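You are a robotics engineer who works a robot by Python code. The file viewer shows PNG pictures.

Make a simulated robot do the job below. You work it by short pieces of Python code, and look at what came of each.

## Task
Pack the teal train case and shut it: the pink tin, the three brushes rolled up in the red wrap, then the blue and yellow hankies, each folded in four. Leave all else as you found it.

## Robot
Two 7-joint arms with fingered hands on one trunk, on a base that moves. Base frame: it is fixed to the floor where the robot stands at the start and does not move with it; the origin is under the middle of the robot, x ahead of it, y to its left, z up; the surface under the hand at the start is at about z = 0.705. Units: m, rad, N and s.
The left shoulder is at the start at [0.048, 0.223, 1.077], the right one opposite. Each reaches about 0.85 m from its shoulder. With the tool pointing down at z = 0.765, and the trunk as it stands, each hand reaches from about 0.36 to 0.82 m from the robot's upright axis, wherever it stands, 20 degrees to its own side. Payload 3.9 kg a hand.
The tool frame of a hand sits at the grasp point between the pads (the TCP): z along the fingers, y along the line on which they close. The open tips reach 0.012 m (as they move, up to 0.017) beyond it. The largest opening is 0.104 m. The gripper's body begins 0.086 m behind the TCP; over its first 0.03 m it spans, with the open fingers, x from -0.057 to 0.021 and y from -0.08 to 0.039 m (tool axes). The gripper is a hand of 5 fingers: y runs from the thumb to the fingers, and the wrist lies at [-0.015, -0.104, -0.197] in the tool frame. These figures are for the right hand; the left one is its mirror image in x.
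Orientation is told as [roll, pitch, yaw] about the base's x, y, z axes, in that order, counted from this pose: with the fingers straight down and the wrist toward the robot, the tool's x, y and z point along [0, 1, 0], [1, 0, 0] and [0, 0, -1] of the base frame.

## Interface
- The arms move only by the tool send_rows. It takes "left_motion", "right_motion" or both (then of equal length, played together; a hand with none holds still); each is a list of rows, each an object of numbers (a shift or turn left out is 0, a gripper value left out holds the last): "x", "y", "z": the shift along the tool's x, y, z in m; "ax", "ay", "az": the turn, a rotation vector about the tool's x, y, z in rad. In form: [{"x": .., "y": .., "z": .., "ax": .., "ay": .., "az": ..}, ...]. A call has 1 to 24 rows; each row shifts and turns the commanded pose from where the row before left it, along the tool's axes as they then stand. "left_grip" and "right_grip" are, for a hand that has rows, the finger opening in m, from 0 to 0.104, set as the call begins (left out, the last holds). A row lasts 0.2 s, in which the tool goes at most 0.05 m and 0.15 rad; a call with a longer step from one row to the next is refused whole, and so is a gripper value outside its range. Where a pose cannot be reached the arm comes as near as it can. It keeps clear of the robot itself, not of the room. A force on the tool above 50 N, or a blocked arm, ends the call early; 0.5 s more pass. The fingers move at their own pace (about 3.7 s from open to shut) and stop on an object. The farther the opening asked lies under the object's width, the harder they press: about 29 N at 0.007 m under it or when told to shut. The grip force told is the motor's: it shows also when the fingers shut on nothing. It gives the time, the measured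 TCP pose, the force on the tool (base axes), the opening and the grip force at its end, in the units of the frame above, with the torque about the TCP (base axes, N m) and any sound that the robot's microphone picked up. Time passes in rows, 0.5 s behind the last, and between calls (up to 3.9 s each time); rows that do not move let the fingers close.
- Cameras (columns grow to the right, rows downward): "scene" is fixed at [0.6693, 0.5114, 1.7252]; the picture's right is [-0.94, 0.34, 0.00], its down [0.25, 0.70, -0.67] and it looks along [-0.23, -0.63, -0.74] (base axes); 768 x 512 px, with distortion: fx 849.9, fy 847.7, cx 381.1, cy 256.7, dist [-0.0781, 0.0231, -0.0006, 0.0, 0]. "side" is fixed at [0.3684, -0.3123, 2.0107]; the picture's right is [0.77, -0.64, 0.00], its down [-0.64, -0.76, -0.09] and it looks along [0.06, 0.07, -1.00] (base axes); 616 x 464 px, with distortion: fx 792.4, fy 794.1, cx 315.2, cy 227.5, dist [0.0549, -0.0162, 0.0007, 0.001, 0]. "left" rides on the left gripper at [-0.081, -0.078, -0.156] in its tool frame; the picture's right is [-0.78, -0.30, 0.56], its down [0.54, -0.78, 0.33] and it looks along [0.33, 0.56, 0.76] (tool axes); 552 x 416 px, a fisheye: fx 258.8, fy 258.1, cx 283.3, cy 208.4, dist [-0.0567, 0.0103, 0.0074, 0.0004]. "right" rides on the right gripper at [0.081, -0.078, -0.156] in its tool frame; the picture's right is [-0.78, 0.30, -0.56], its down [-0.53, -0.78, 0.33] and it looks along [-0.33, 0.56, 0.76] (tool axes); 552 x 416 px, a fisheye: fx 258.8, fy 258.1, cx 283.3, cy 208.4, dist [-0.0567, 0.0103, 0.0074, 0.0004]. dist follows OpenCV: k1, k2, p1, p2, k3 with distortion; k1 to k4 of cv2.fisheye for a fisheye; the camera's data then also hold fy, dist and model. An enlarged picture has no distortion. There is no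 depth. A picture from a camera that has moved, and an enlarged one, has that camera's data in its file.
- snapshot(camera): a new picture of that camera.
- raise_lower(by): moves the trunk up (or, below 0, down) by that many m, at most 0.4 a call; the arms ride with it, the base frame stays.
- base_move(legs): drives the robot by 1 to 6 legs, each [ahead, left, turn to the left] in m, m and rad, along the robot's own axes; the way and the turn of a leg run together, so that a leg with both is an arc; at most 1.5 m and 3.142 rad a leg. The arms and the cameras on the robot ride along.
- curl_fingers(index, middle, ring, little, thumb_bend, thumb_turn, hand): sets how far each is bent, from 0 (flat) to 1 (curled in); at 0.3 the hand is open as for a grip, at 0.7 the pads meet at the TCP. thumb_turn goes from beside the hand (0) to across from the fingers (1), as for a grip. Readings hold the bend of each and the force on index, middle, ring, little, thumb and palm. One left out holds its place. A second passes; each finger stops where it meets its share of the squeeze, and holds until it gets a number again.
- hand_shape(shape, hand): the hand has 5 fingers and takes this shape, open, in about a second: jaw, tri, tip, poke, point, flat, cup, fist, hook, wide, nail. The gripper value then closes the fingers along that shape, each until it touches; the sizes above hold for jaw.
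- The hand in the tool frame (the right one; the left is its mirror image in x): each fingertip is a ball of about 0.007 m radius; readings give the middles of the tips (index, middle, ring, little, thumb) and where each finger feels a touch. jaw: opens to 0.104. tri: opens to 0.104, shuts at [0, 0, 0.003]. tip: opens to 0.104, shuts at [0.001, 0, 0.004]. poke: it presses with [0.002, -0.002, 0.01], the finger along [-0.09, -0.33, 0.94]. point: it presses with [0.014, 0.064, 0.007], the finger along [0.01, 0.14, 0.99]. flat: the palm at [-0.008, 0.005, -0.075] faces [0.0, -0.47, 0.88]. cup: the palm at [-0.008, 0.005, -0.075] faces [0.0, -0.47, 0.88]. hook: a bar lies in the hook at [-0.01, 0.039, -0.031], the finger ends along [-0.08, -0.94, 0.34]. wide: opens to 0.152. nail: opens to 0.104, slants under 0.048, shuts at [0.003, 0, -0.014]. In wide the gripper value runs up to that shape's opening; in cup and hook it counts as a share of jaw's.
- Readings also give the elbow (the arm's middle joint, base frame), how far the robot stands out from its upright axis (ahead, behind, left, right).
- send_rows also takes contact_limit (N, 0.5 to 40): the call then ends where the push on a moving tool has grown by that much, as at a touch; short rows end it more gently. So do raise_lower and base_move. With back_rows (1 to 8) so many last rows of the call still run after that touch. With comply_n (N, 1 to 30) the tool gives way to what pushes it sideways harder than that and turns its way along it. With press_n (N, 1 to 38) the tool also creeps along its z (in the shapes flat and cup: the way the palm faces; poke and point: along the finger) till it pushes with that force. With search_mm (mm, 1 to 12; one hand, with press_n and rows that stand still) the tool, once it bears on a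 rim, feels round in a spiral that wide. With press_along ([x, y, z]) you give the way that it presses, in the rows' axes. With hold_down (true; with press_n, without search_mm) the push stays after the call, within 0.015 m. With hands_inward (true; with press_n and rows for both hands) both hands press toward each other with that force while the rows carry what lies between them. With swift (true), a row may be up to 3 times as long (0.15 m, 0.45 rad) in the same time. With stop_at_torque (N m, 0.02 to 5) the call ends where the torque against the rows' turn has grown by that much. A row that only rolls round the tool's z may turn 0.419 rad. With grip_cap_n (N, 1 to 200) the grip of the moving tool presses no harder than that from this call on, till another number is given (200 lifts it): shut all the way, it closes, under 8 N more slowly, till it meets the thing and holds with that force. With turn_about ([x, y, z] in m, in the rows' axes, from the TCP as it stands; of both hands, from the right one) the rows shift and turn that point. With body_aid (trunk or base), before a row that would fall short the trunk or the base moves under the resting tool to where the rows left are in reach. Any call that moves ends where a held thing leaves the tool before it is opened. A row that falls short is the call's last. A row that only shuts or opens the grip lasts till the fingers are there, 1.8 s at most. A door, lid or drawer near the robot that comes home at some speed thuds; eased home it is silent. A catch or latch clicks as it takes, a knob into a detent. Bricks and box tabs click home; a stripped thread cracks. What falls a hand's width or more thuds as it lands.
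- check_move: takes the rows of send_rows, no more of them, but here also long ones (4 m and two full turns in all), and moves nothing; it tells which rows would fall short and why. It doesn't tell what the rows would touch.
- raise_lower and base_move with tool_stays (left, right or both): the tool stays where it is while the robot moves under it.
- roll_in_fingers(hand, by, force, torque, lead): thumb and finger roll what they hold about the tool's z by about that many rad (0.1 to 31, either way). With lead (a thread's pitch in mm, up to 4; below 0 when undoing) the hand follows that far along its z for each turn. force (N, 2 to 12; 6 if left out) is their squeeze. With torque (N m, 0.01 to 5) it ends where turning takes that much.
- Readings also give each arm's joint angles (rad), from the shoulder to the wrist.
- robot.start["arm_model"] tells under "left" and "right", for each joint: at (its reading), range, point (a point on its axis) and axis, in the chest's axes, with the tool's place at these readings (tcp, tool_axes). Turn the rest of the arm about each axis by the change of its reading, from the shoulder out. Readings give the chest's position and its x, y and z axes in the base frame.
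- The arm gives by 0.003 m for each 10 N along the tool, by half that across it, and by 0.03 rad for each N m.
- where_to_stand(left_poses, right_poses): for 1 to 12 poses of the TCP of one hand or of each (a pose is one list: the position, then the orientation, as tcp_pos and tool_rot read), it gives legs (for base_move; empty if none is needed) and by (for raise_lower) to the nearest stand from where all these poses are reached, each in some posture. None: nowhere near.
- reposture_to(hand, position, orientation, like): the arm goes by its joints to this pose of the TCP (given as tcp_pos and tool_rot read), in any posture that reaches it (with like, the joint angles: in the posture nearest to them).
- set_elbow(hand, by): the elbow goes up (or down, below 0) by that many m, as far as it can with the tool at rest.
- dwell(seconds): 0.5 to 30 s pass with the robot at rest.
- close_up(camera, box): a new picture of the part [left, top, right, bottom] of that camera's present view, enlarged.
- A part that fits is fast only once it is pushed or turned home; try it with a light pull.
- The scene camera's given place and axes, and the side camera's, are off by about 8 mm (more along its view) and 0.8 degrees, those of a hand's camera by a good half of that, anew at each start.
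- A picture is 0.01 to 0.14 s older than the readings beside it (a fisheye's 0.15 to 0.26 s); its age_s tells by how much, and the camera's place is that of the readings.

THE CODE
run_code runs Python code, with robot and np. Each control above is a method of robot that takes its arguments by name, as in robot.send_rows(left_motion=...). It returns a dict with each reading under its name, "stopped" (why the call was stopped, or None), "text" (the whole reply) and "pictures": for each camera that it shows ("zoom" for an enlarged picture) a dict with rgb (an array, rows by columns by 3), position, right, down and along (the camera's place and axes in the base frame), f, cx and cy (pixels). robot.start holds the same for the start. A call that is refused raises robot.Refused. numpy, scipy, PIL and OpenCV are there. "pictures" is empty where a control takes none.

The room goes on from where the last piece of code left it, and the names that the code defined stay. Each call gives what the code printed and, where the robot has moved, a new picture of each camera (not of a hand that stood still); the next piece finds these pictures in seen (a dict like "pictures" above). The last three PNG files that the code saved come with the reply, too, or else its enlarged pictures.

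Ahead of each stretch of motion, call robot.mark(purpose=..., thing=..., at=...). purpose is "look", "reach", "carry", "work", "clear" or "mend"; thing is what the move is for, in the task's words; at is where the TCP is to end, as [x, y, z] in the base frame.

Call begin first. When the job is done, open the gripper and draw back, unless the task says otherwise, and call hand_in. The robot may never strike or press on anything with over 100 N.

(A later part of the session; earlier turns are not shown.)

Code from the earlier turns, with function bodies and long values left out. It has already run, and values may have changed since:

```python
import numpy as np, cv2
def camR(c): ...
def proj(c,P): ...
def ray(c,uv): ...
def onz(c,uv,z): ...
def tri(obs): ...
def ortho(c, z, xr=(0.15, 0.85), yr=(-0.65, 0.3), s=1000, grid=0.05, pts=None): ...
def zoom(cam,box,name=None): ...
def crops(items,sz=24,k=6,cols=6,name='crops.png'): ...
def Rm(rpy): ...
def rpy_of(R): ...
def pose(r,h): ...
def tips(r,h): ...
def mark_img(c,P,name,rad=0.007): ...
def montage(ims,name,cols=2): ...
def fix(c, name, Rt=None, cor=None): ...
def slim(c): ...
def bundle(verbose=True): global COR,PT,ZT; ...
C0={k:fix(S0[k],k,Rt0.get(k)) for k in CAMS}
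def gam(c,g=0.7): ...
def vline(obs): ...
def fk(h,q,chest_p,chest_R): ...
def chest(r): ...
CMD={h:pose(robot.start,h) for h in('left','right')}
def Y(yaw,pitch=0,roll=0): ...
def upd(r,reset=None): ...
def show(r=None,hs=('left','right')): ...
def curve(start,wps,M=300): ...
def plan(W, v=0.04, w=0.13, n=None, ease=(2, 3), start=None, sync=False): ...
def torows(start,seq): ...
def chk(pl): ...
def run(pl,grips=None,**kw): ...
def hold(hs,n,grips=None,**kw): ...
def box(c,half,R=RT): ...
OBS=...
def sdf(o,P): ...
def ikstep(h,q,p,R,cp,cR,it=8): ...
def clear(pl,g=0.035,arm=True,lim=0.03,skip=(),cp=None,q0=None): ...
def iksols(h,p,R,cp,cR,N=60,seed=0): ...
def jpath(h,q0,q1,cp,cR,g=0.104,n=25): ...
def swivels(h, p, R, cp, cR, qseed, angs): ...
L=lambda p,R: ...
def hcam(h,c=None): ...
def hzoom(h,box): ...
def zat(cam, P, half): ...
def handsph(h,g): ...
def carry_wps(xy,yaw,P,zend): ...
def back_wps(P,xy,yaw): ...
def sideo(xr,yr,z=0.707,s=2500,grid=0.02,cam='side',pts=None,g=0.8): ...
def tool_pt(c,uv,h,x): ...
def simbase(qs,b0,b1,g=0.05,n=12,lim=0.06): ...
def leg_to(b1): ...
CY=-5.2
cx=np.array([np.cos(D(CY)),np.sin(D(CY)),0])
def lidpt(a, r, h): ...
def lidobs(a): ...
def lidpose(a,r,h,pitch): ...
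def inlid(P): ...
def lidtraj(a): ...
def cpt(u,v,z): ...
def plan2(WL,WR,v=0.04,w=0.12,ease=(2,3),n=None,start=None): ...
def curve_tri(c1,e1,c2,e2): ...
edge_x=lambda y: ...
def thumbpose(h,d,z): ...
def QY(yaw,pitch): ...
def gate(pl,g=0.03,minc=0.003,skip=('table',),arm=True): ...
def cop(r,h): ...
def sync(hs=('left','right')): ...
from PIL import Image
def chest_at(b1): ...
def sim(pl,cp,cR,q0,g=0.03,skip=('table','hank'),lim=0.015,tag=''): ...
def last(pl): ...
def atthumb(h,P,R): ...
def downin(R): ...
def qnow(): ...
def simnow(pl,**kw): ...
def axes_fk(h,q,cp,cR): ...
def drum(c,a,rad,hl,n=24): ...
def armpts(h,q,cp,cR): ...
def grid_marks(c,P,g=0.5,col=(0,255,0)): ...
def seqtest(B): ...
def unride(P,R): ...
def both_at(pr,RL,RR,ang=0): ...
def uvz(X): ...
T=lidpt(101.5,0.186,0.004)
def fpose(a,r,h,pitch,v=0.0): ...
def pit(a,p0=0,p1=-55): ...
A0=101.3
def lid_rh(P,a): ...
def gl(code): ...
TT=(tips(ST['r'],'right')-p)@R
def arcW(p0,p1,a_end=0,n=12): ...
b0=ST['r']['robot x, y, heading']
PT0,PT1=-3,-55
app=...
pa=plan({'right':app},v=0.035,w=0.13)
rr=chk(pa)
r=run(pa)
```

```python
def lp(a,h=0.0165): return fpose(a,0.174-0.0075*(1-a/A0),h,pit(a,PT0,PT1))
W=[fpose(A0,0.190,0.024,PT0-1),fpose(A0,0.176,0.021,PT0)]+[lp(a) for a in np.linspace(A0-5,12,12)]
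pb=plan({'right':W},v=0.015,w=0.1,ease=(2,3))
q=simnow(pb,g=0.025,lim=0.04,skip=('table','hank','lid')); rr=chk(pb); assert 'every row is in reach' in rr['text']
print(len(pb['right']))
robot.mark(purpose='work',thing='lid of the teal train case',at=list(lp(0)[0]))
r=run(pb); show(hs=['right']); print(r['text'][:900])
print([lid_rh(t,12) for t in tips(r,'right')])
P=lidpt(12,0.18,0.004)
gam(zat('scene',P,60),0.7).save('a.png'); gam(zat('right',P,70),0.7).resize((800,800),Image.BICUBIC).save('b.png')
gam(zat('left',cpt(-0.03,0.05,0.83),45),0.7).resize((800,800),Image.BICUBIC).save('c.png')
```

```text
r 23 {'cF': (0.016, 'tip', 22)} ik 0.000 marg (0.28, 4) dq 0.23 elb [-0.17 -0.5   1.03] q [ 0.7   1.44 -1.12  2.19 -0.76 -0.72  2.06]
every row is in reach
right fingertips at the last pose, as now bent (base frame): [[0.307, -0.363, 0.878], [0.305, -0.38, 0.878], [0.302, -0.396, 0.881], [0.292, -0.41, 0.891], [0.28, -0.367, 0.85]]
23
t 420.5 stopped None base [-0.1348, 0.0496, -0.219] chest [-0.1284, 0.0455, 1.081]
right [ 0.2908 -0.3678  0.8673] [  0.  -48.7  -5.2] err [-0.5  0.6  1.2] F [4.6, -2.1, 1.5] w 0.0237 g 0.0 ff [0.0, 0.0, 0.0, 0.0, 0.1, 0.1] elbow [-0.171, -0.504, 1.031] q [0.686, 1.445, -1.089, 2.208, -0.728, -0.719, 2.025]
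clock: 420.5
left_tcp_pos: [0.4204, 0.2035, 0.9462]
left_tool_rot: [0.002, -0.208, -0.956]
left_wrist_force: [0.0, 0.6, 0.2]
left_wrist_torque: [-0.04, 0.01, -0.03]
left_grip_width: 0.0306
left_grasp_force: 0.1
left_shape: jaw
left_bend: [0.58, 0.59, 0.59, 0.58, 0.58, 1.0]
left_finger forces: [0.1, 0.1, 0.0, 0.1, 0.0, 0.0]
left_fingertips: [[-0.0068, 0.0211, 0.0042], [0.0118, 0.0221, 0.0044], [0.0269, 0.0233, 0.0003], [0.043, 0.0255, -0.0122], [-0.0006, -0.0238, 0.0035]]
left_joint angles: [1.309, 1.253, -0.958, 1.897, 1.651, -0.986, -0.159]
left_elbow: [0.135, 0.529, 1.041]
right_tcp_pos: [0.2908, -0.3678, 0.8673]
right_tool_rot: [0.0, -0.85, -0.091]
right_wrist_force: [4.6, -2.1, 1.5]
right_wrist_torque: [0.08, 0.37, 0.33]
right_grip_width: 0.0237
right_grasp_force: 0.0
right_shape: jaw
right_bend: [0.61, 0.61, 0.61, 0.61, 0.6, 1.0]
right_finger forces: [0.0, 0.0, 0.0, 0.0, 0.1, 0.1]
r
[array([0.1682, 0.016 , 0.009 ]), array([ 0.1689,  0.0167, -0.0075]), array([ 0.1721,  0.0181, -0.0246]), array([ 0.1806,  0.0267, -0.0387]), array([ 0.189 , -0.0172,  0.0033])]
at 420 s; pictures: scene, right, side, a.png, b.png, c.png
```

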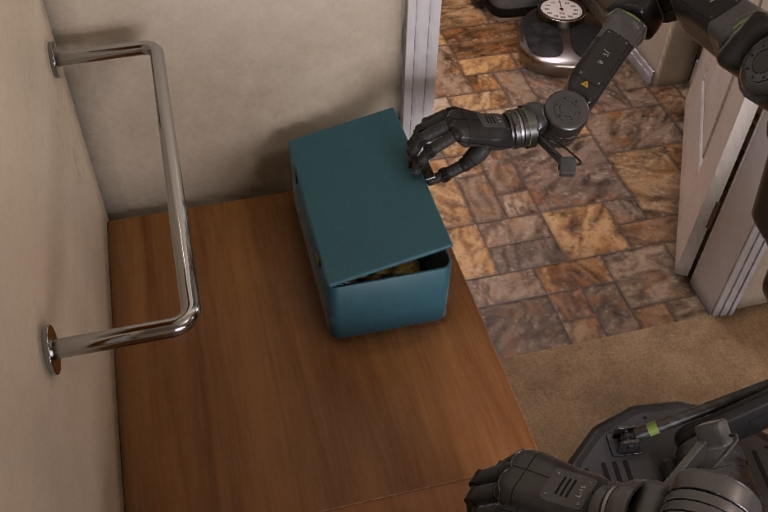

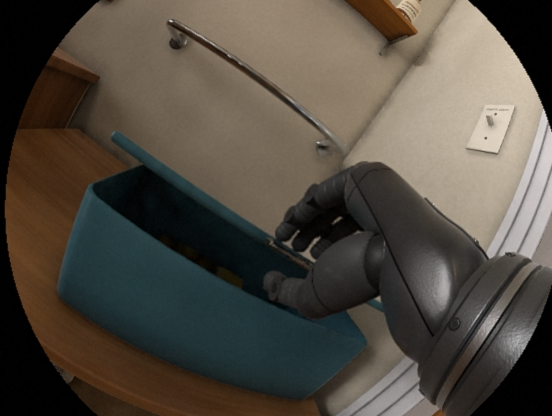

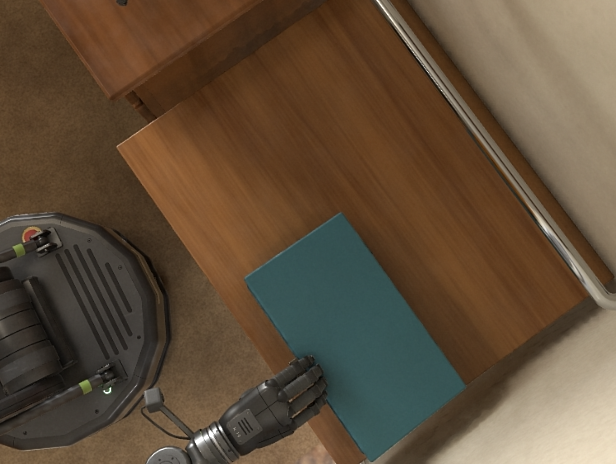

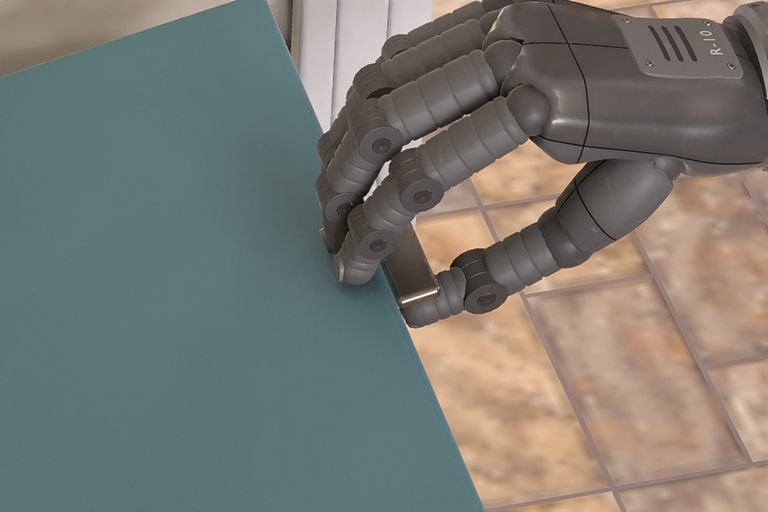

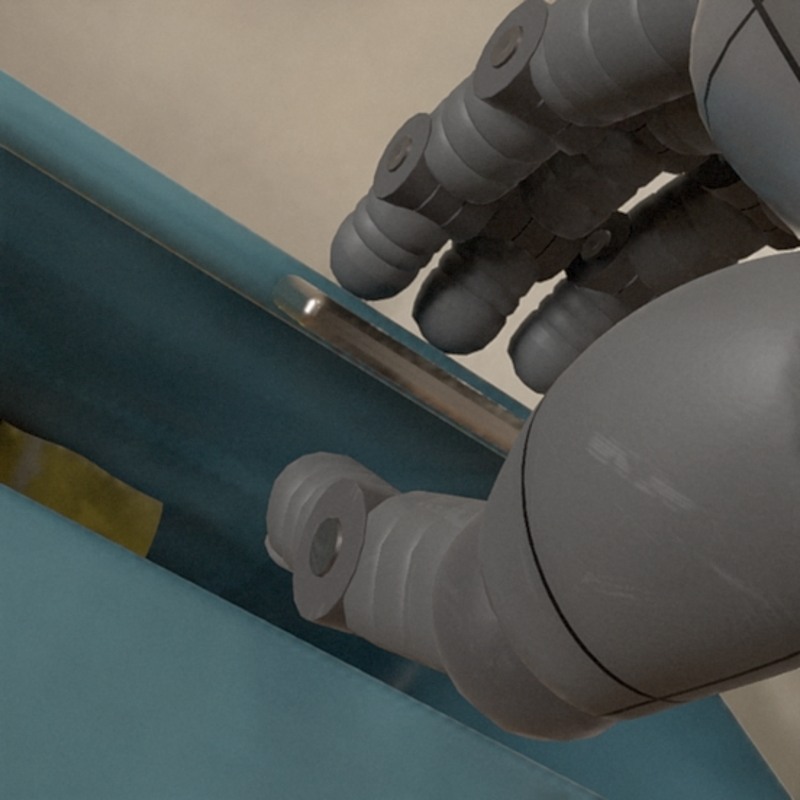

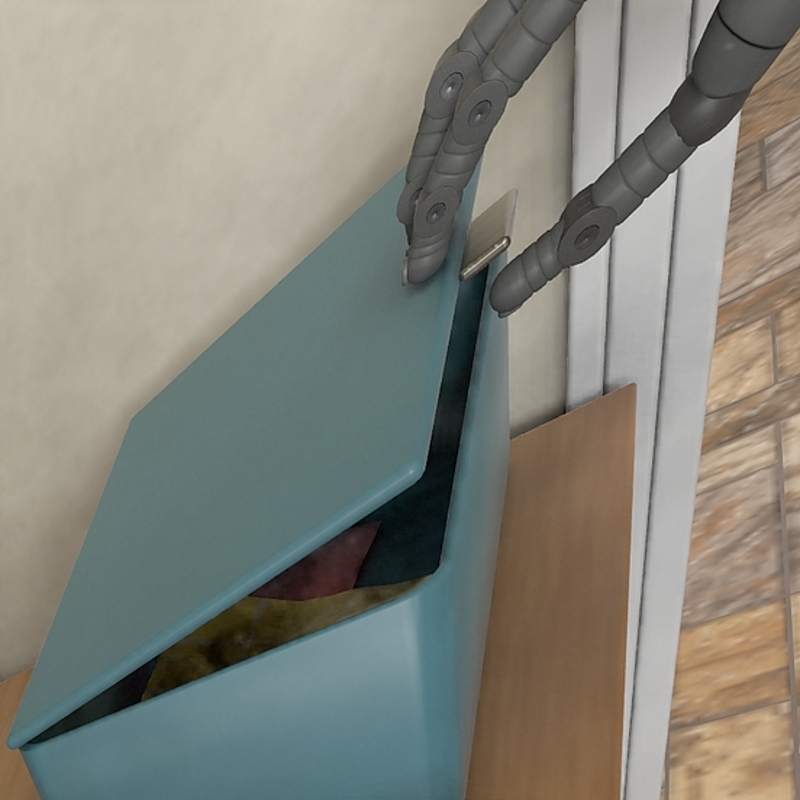

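```python
W=[fpose(a,0.167,0.016,pit(max(a,0),PT0,PT1)) for a in (8,4,0,-2.2)]
pc=plan({'right':W},v=0.005,w=0.05,ease=(0,1))
print(len(pc['right'])); q=simnow(pc,g=0.025,lim=0.04,skip=('table','hank','lid'))
r=run(pc,contact_limit=5); show(hs=['right']); print([l for l in r['text'].split('\n') if 'sound' in l.lower() or 'stop' in l.lower()])
print([lid_rh(t,0) for t in tips(r,'right')])
P=lidpt(0,0.18,0.004)
gam(zat('scene',cpt(0,0.12,0.82),70),0.6).save('a.png'); gam(zat('right',P,110),0.7).resize((800,800),Image.BICUBIC).save('b.png')
gam(zat('left',cpt(-0.03,0.05,0.83),45),0.7).resize((800,800),Image.BICUBIC).save('c.png')
```

```text
10
 r 10 {'cF': (0.003, 'tip', 9)} ik 0.000 marg (0.33, 4) dq 0.07 elb [-0.16 -0.5   1.  ] q [ 0.56  1.35 -1.14  2.08 -1.12 -0.84  2.28]
t 423.0 stopped None base [-0.1348, 0.0496, -0.219] chest [-0.1292, 0.0461, 1.0821]
right [ 0.2847 -0.3674  0.8256] [ -0.1 -55.4  -5.1] err [-0.9  0.4  2.5] F [4.9, -1.6, 5.7] w 0.0246 g 0.0 ff [1.1, 2.4, 0.1, 0.0, 0.0, 0.1] elbow [-0.162, -0.499, 1.003] q [0.616, 1.358, -1.204, 2.086, -1.121, -0.857, 2.285]
[]
[array([0.168 , 0.0114, 0.0084]), array([ 0.1685,  0.0118, -0.0074]), array([ 0.1725,  0.0132, -0.0247]), array([ 0.1801,  0.0226, -0.0388]), array([ 0.1925, -0.0205,  0.0031])]
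at 423 s; pictures: scene, right, side, a.png, b.png, c.png
```

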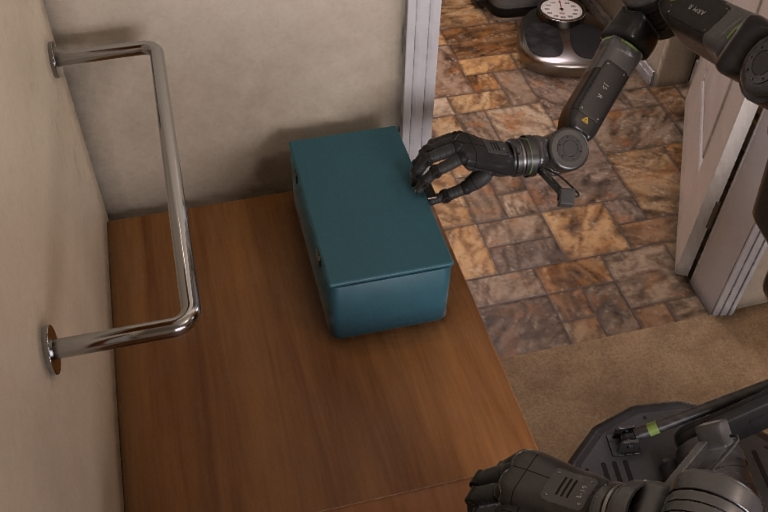

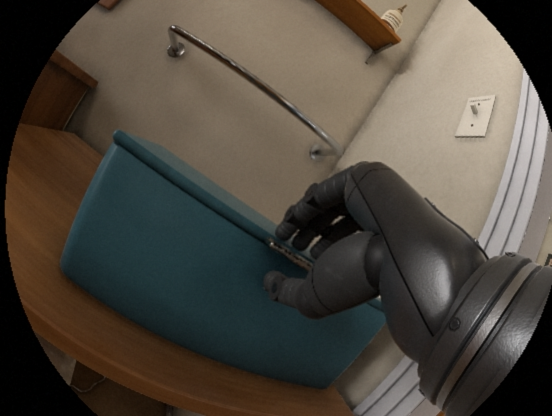

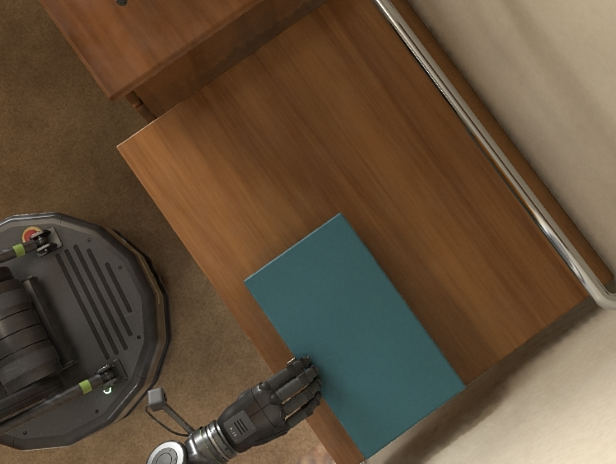

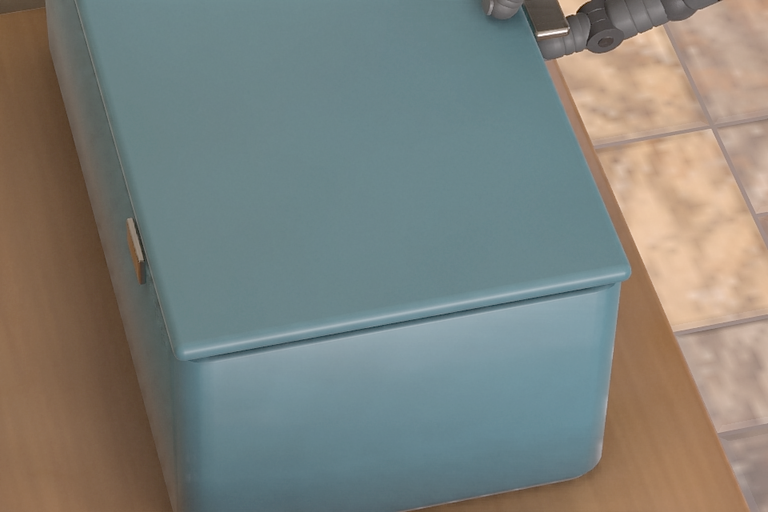

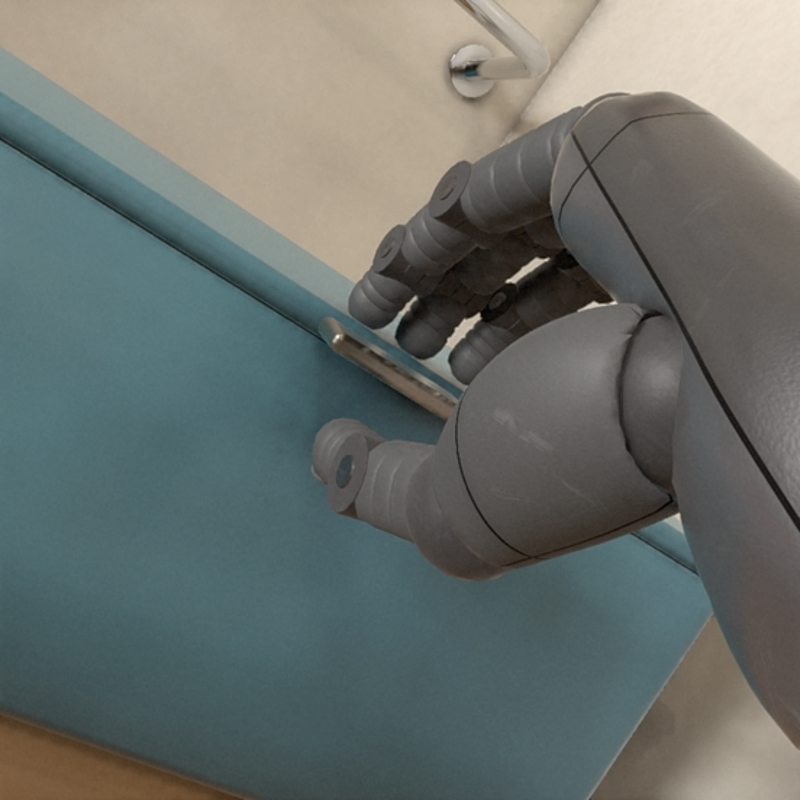

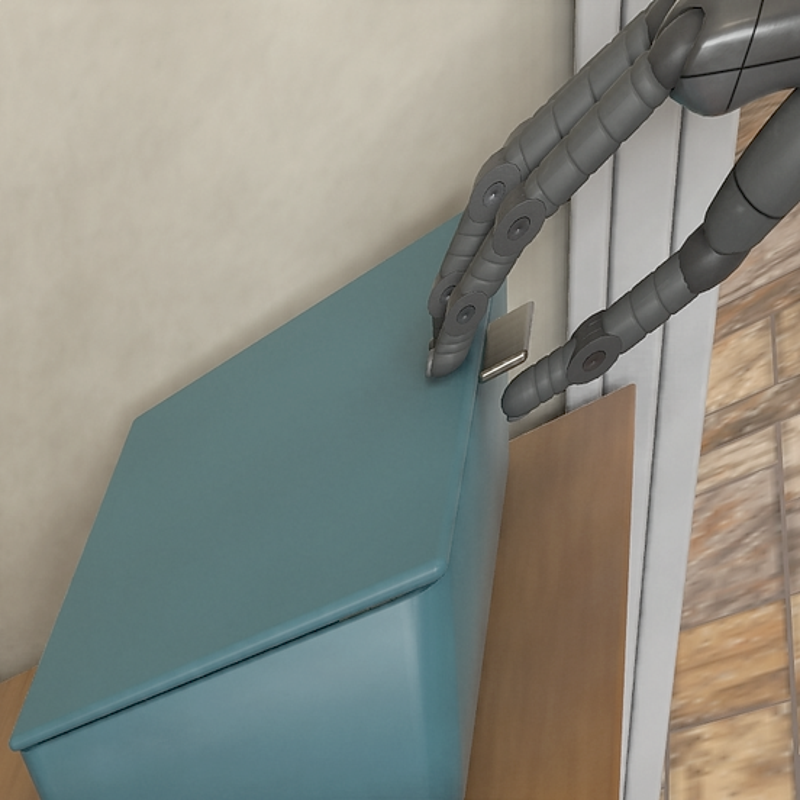

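```python
s0=robot.start['pictures']['scene']['rgb']; s1=robot.snapshot(camera='scene')['pictures']['scene']['rgb']
def crop(im,b,k): return Image.fromarray(np.clip((im/255.)**0.6*255,0,255).astype(np.uint8)).crop(b).resize(((b[2]-b[0])*k,(b[3]-b[1])*k),Image.BICUBIC)
bx=(315,245,465,345)
montage([crop(s0,bx,6),crop(s1,bx,6)],'a.png',cols=1)
for col in (345,380,410,440):
    print(col); 
    y0=int(round(283-(col-345)*0.175))-6
    print(' start',s0[y0:y0+14,col-1:col+2,1].mean(1).round().astype(int)); print(' now  ',s1[y0:y0+14,col-1:col+2,1].mean(1).round().astype(int))
d0=robot.start['pictures']['side']['rgb']; d1=robot.snapshot(camera='side')['pictures']['side']['rgb']
bx=(225,195,485,464); montage([crop(d0,bx,3),crop(d1,bx,3)],'b.png')
```

```text
345
 start [35 34 33 28 27 31 34 34 35 35 35 34 34 34]
 now   [67 67 68 69 75 91 91 68 45 62 85 85 83 82]
380
 start [44 44 46 46 46 40 35 33 33 33 35 34 34 34]
 now   [69 69 69 73 80 97 89 65 41 75 96 95 93 93]
410
 start [42 44 40 39 37 35 32 22 17 25 23 24 37 47]
 now   [ 69  69  70  76  88 104  86  50  57 101 101  97  96  94]
440
 start [ 19  19  21  36  80 114 117  81  64  93 118 115 112 110]
 now   [69 68 68 74 82 98 99 71 53 77 98 96 94 94]
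at 423 s; pictures: a.png, b.png
```

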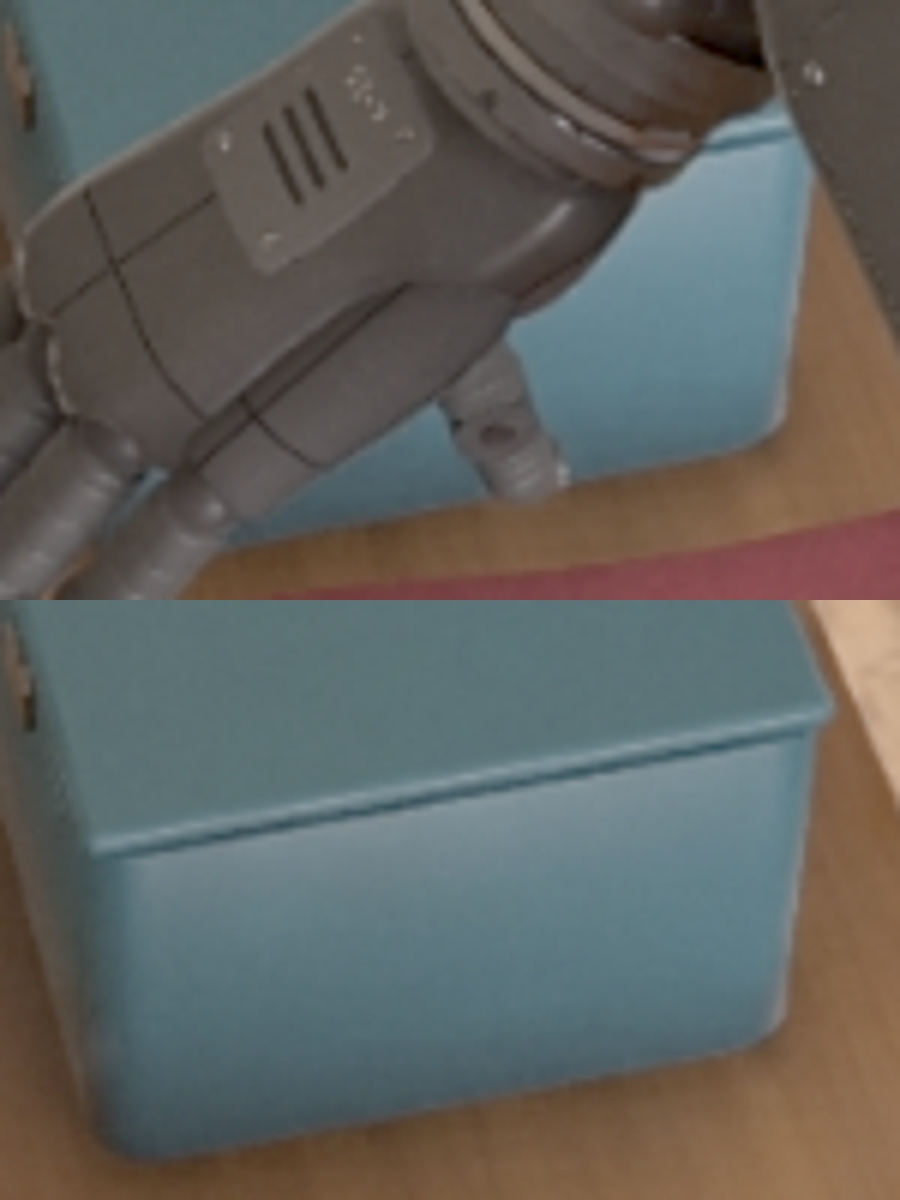

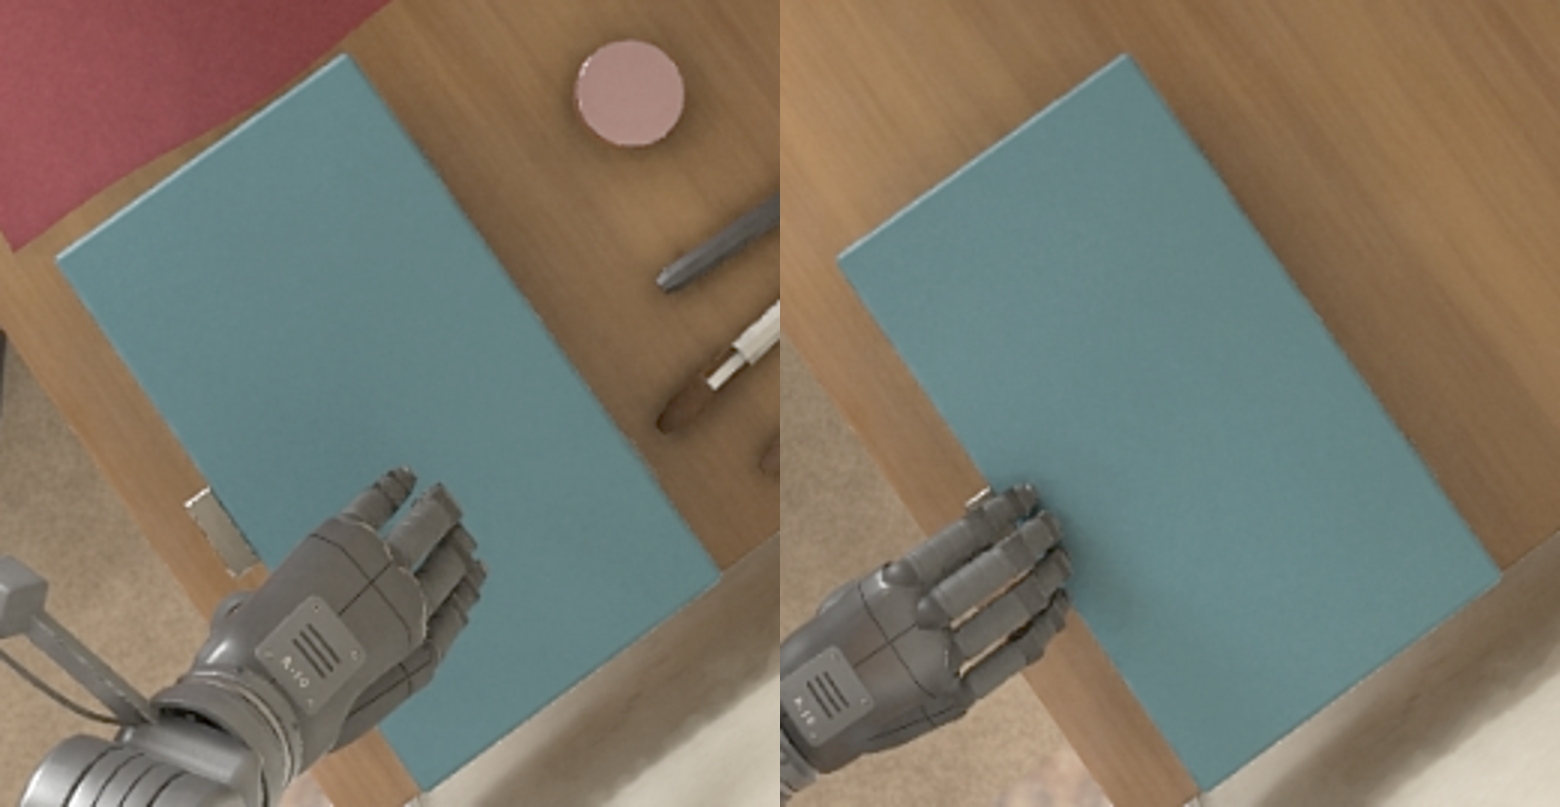

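```python
sync()
pR,RR=CMD['right'];pL,RL=CMD['left']
WR=[(pR+[0,0,0.006]-0.006*cx,Y(CY,-55)),(pR+[0,0,0.009]-0.04*cx,Y(CY,-55)),(np.array([0.205,-0.40,0.845]),Y(CY,-55))]
WL=[(pL+[-0.008,0.002,0.004],Y(-54,-12)),(pL+[-0.05,0.015,0.015],Y(-48,-13)),(np.array([0.30,0.25,0.975]),Y(-38,-15))]
pd_=plan2(WL,WR,v=0.02,w=0.08,ease=(3,3))
OBS['lid']=lidobs(0)
q=simnow(pd_,g=0.05,lim=0.03); rr=chk(pd_)
for p_,R_ in pd_['right'][:6]: print(lid_rh(p_+R_@TT[4],0),lid_rh(p_+R_@TT[1],0))
```

```text
l 10 {} ik 0.000 marg (0.09, 4) dq 0.09 elb [-0.01  0.58  1.11] q [ 1.3   1.76 -0.94  2.43  1.51 -0.8   0.36]
 r 10 {'cF': (0.016, 'tip', 0), 'lid': (0.012, 'tip', 0)} ik 0.000 marg (0.3, 4) dq 0.05 elb [-0.21 -0.5   1.08] q [ 0.51  1.64 -1.28  2.2  -1.31 -0.98  2.56]
 arm-arm 0.521 0
every row is in reach
left fingertips at the last pose, as now bent (base frame): [[0.315, 0.232, 0.976], [0.325, 0.246, 0.976], [0.335, 0.258, 0.98], [0.344, 0.272, 0.992], [0.283, 0.265, 0.965]]
right fingertips at the last pose, as now bent (base frame): [[0.221, -0.395, 0.858], [0.219, -0.412, 0.858], [0.214, -0.428, 0.859], [0.204, -0.442, 0.868], [0.196, -0.399, 0.826]]
[ 0.1958 -0.0164  0.0031] [ 0.1725  0.0154 -0.0076]
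[ 0.203  -0.0136  0.0032] [ 0.1797  0.0181 -0.0076]
[ 0.215  -0.0126  0.0034] [ 0.1917  0.0192 -0.0074]
[ 0.2286 -0.0118  0.0034] [ 0.2052  0.0199 -0.0074]
[ 0.2396 -0.0103  0.0015] [ 0.2163  0.0215 -0.0093]
[ 0.2494 -0.0083 -0.0045] [ 0.2261  0.0235 -0.0153]
at 423 s; pictures: scene, side
```

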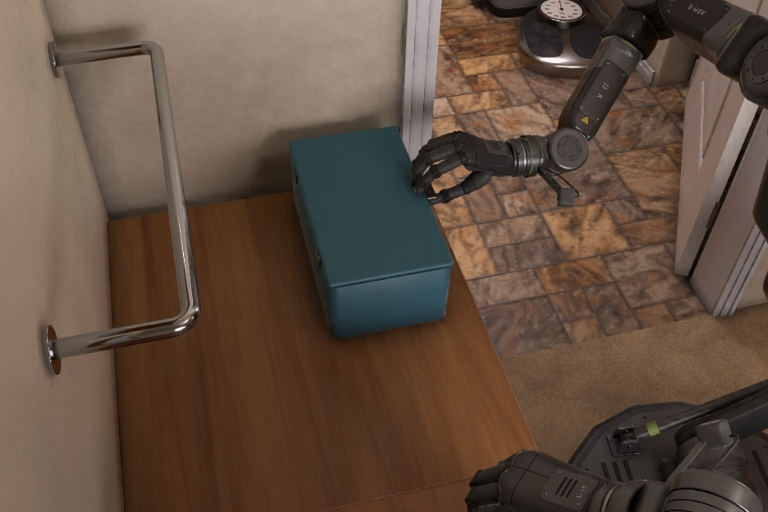

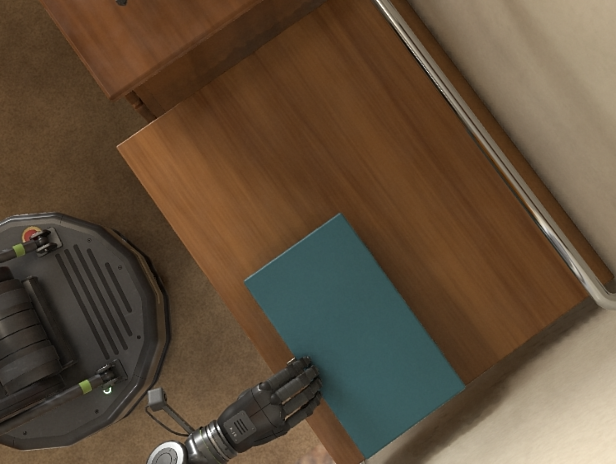

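```python
WR[-1]=(np.array([0.185,-0.395,0.85]),Y(CY,-55))
WL=[(pL+[-0.006,0.002,0.003],Y(-54,-12)),(pL+[-0.035,0.010,0.010],Y(-51,-12)),(np.array([0.335,0.235,0.97]),Y(-46,-13))]
pd_=plan2(WL,WR,v=0.02,w=0.08,ease=(3,3))
q=simnow(pd_,g=0.05,lim=0.03); rr=chk(pd_); assert 'every row is in reach' in rr['text']
robot.mark(purpose='clear',thing='teal train case',at=[0.185,-0.395,0.85])
r=run(pd_,{'left':0.07,'right':0.07}); show()
s1=robot.snapshot(camera='scene')['pictures']['scene']['rgb']
print(s0[260:274,439:442,1].mean(1).round()); print(s1[260:274,439:442,1].mean(1).round())
gam(zat('right',lidpt(0,0.17,0.0),100),0.7).resize((800,800),Image.BICUBIC).save('a.png')
montage([Image.fromarray(s0),Image.fromarray(s1)],'b.png')
montage([Image.fromarray(robot.start['pictures'][h]['rgb']) for h in('left','right')]+[Image.fromarray(robot.snapshot(camera=h)['pictures'][h]['rgb']) for h in('left','right')],'c.png')
```

```text
l 9 {} ik 0.000 marg (0.26, 4) dq 0.06 elb [0.05 0.57 1.08] q [ 1.3   1.57 -0.93  2.25  1.61 -0.88  0.14]
 r 9 {'cF': (0.016, 'tip', 0), 'lid': (0.012, 'tip', 0)} ik 0.000 marg (0.26, 4) dq 0.06 elb [-0.21 -0.5   1.1 ] q [ 0.48  1.69 -1.31  2.25 -1.34 -1.04  2.57]
 arm-arm 0.521 0
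every row is in reach
left fingertips at the last pose, as now bent (base frame): [[0.347, 0.215, 0.97], [0.359, 0.227, 0.97], [0.371, 0.238, 0.974], [0.382, 0.25, 0.987], [0.32, 0.252, 0.961]]
right fingertips at the last pose, as now bent (base frame): [[0.201, -0.39, 0.863], [0.199, -0.407, 0.863], [0.194, -0.423, 0.864], [0.184, -0.437, 0.873], [0.176, -0.394, 0.831]]
t 426.0 stopped None base [-0.1348, 0.0496, -0.219] chest [-0.1298, 0.0458, 1.0821]
left [0.3356 0.2357 0.9698] [ -0.1 -13.2 -45.9] err [ 0.6  0.7 -0.2] F [-0.1, 0.6, 0.1] w 0.0687 g 0.1 ff [0.0, 0.0, 0.1, 0.0, 0.0, 0.0] elbow [0.044, 0.572, 1.084] q [1.272, 1.585, -0.913, 2.248, 1.627, -0.871, 0.122]
right [ 0.1853 -0.395   0.8485] [  0.1 -54.9  -5.3] err [ 0.3  0.  -1.5] F [5.2, -2.3, 1.7] w 0.0703 g 0.1 ff [0.1, 0.0, 0.0, 0.1, 0.0, 0.0] elbow [-0.212, -0.5, 1.098] q [0.461, 1.691, -1.292, 2.253, -1.332, -1.04, 2.562]
[ 19.  19.  21.  36.  80. 114. 117.  81.  64.  93. 118. 115. 112. 110.]
[ 70.  70.  70.  75.  84. 104. 106.  72.  53.  82. 104. 103. 103. 101.]
at 426 s; pictures: scene, right, left, side, a.png, b.png, c.png
```

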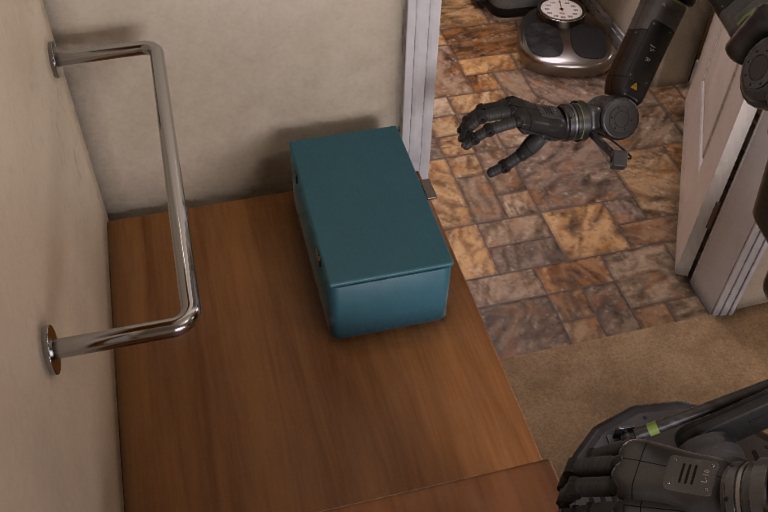

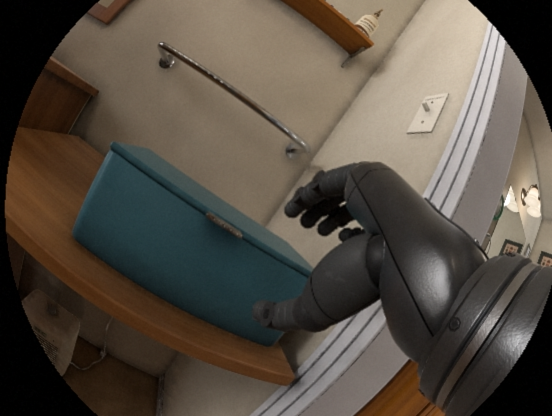

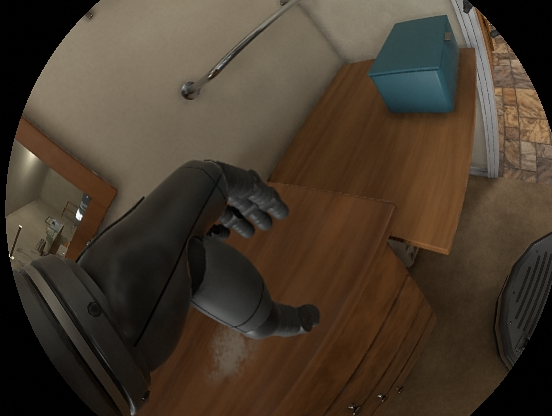

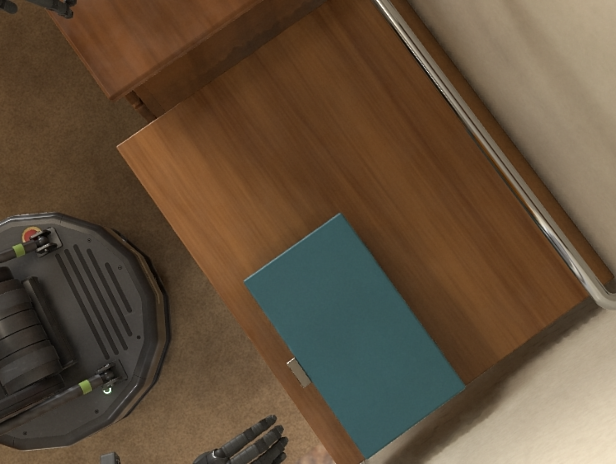

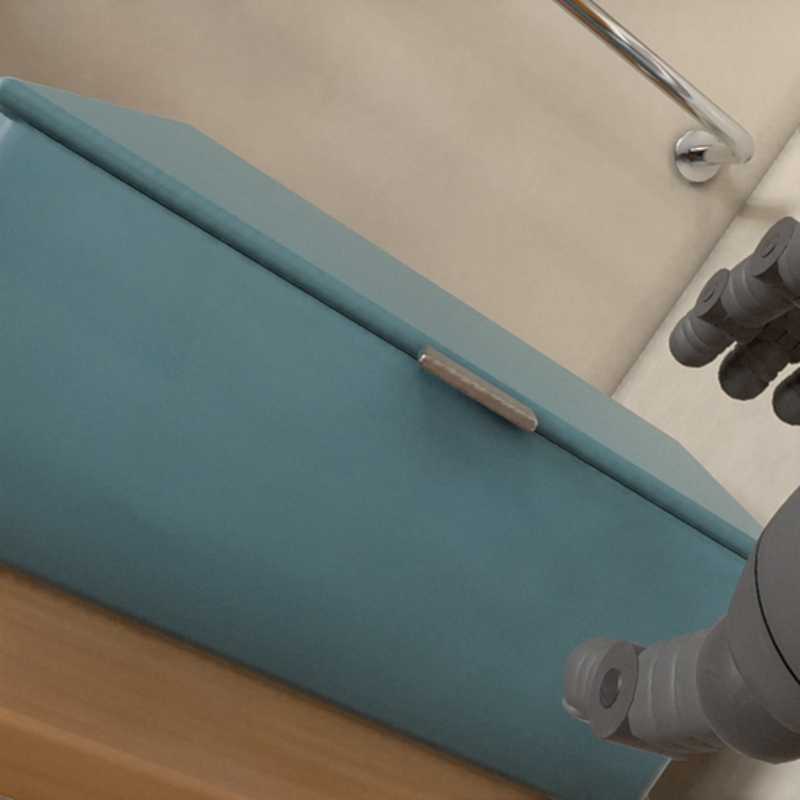

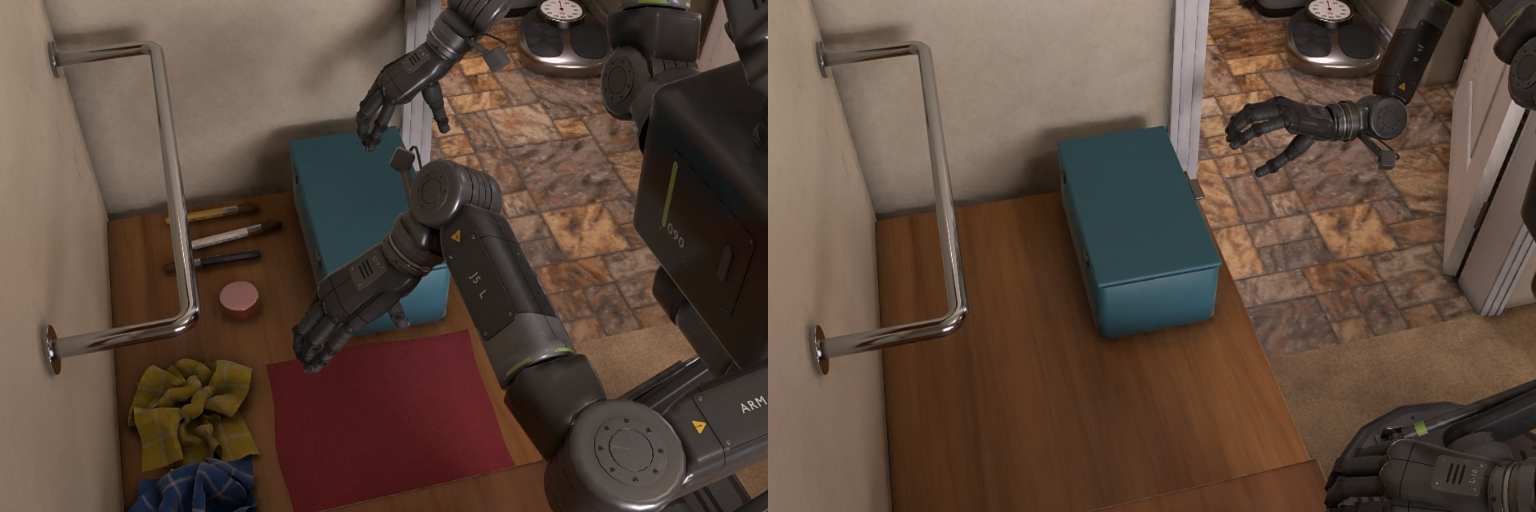

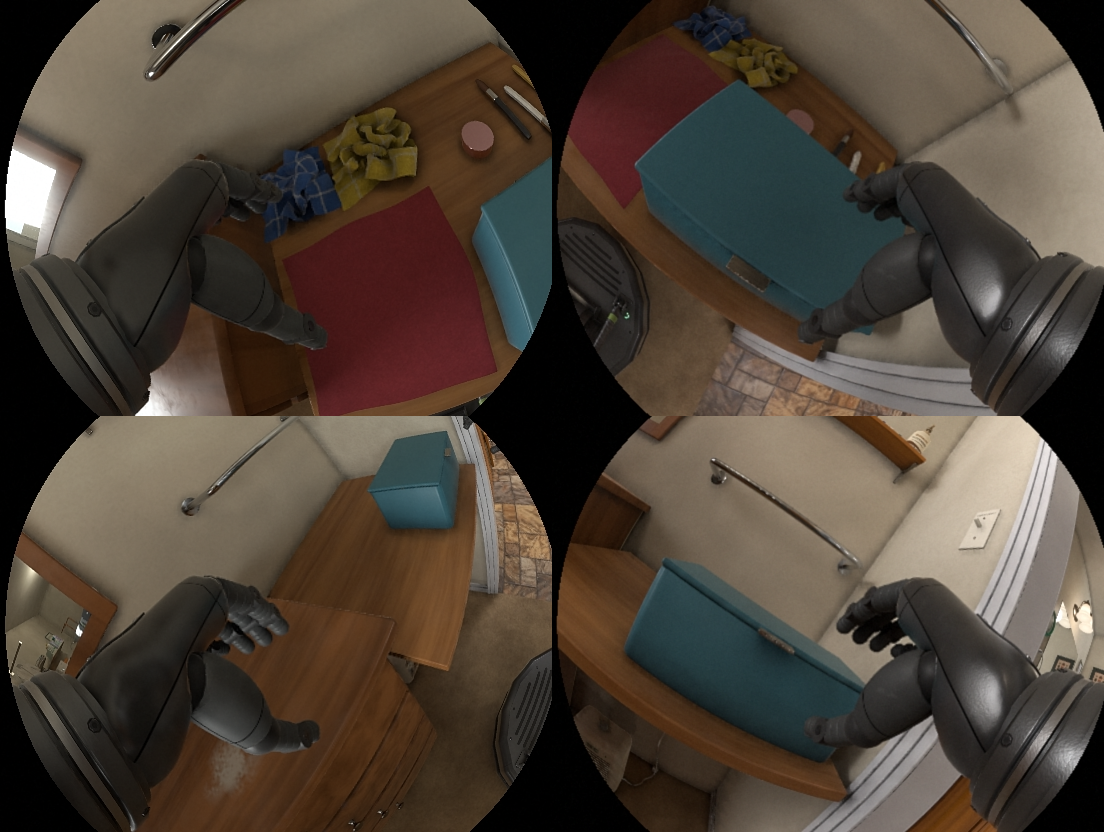

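Request:
hand_in()

```text
Handed in.
```

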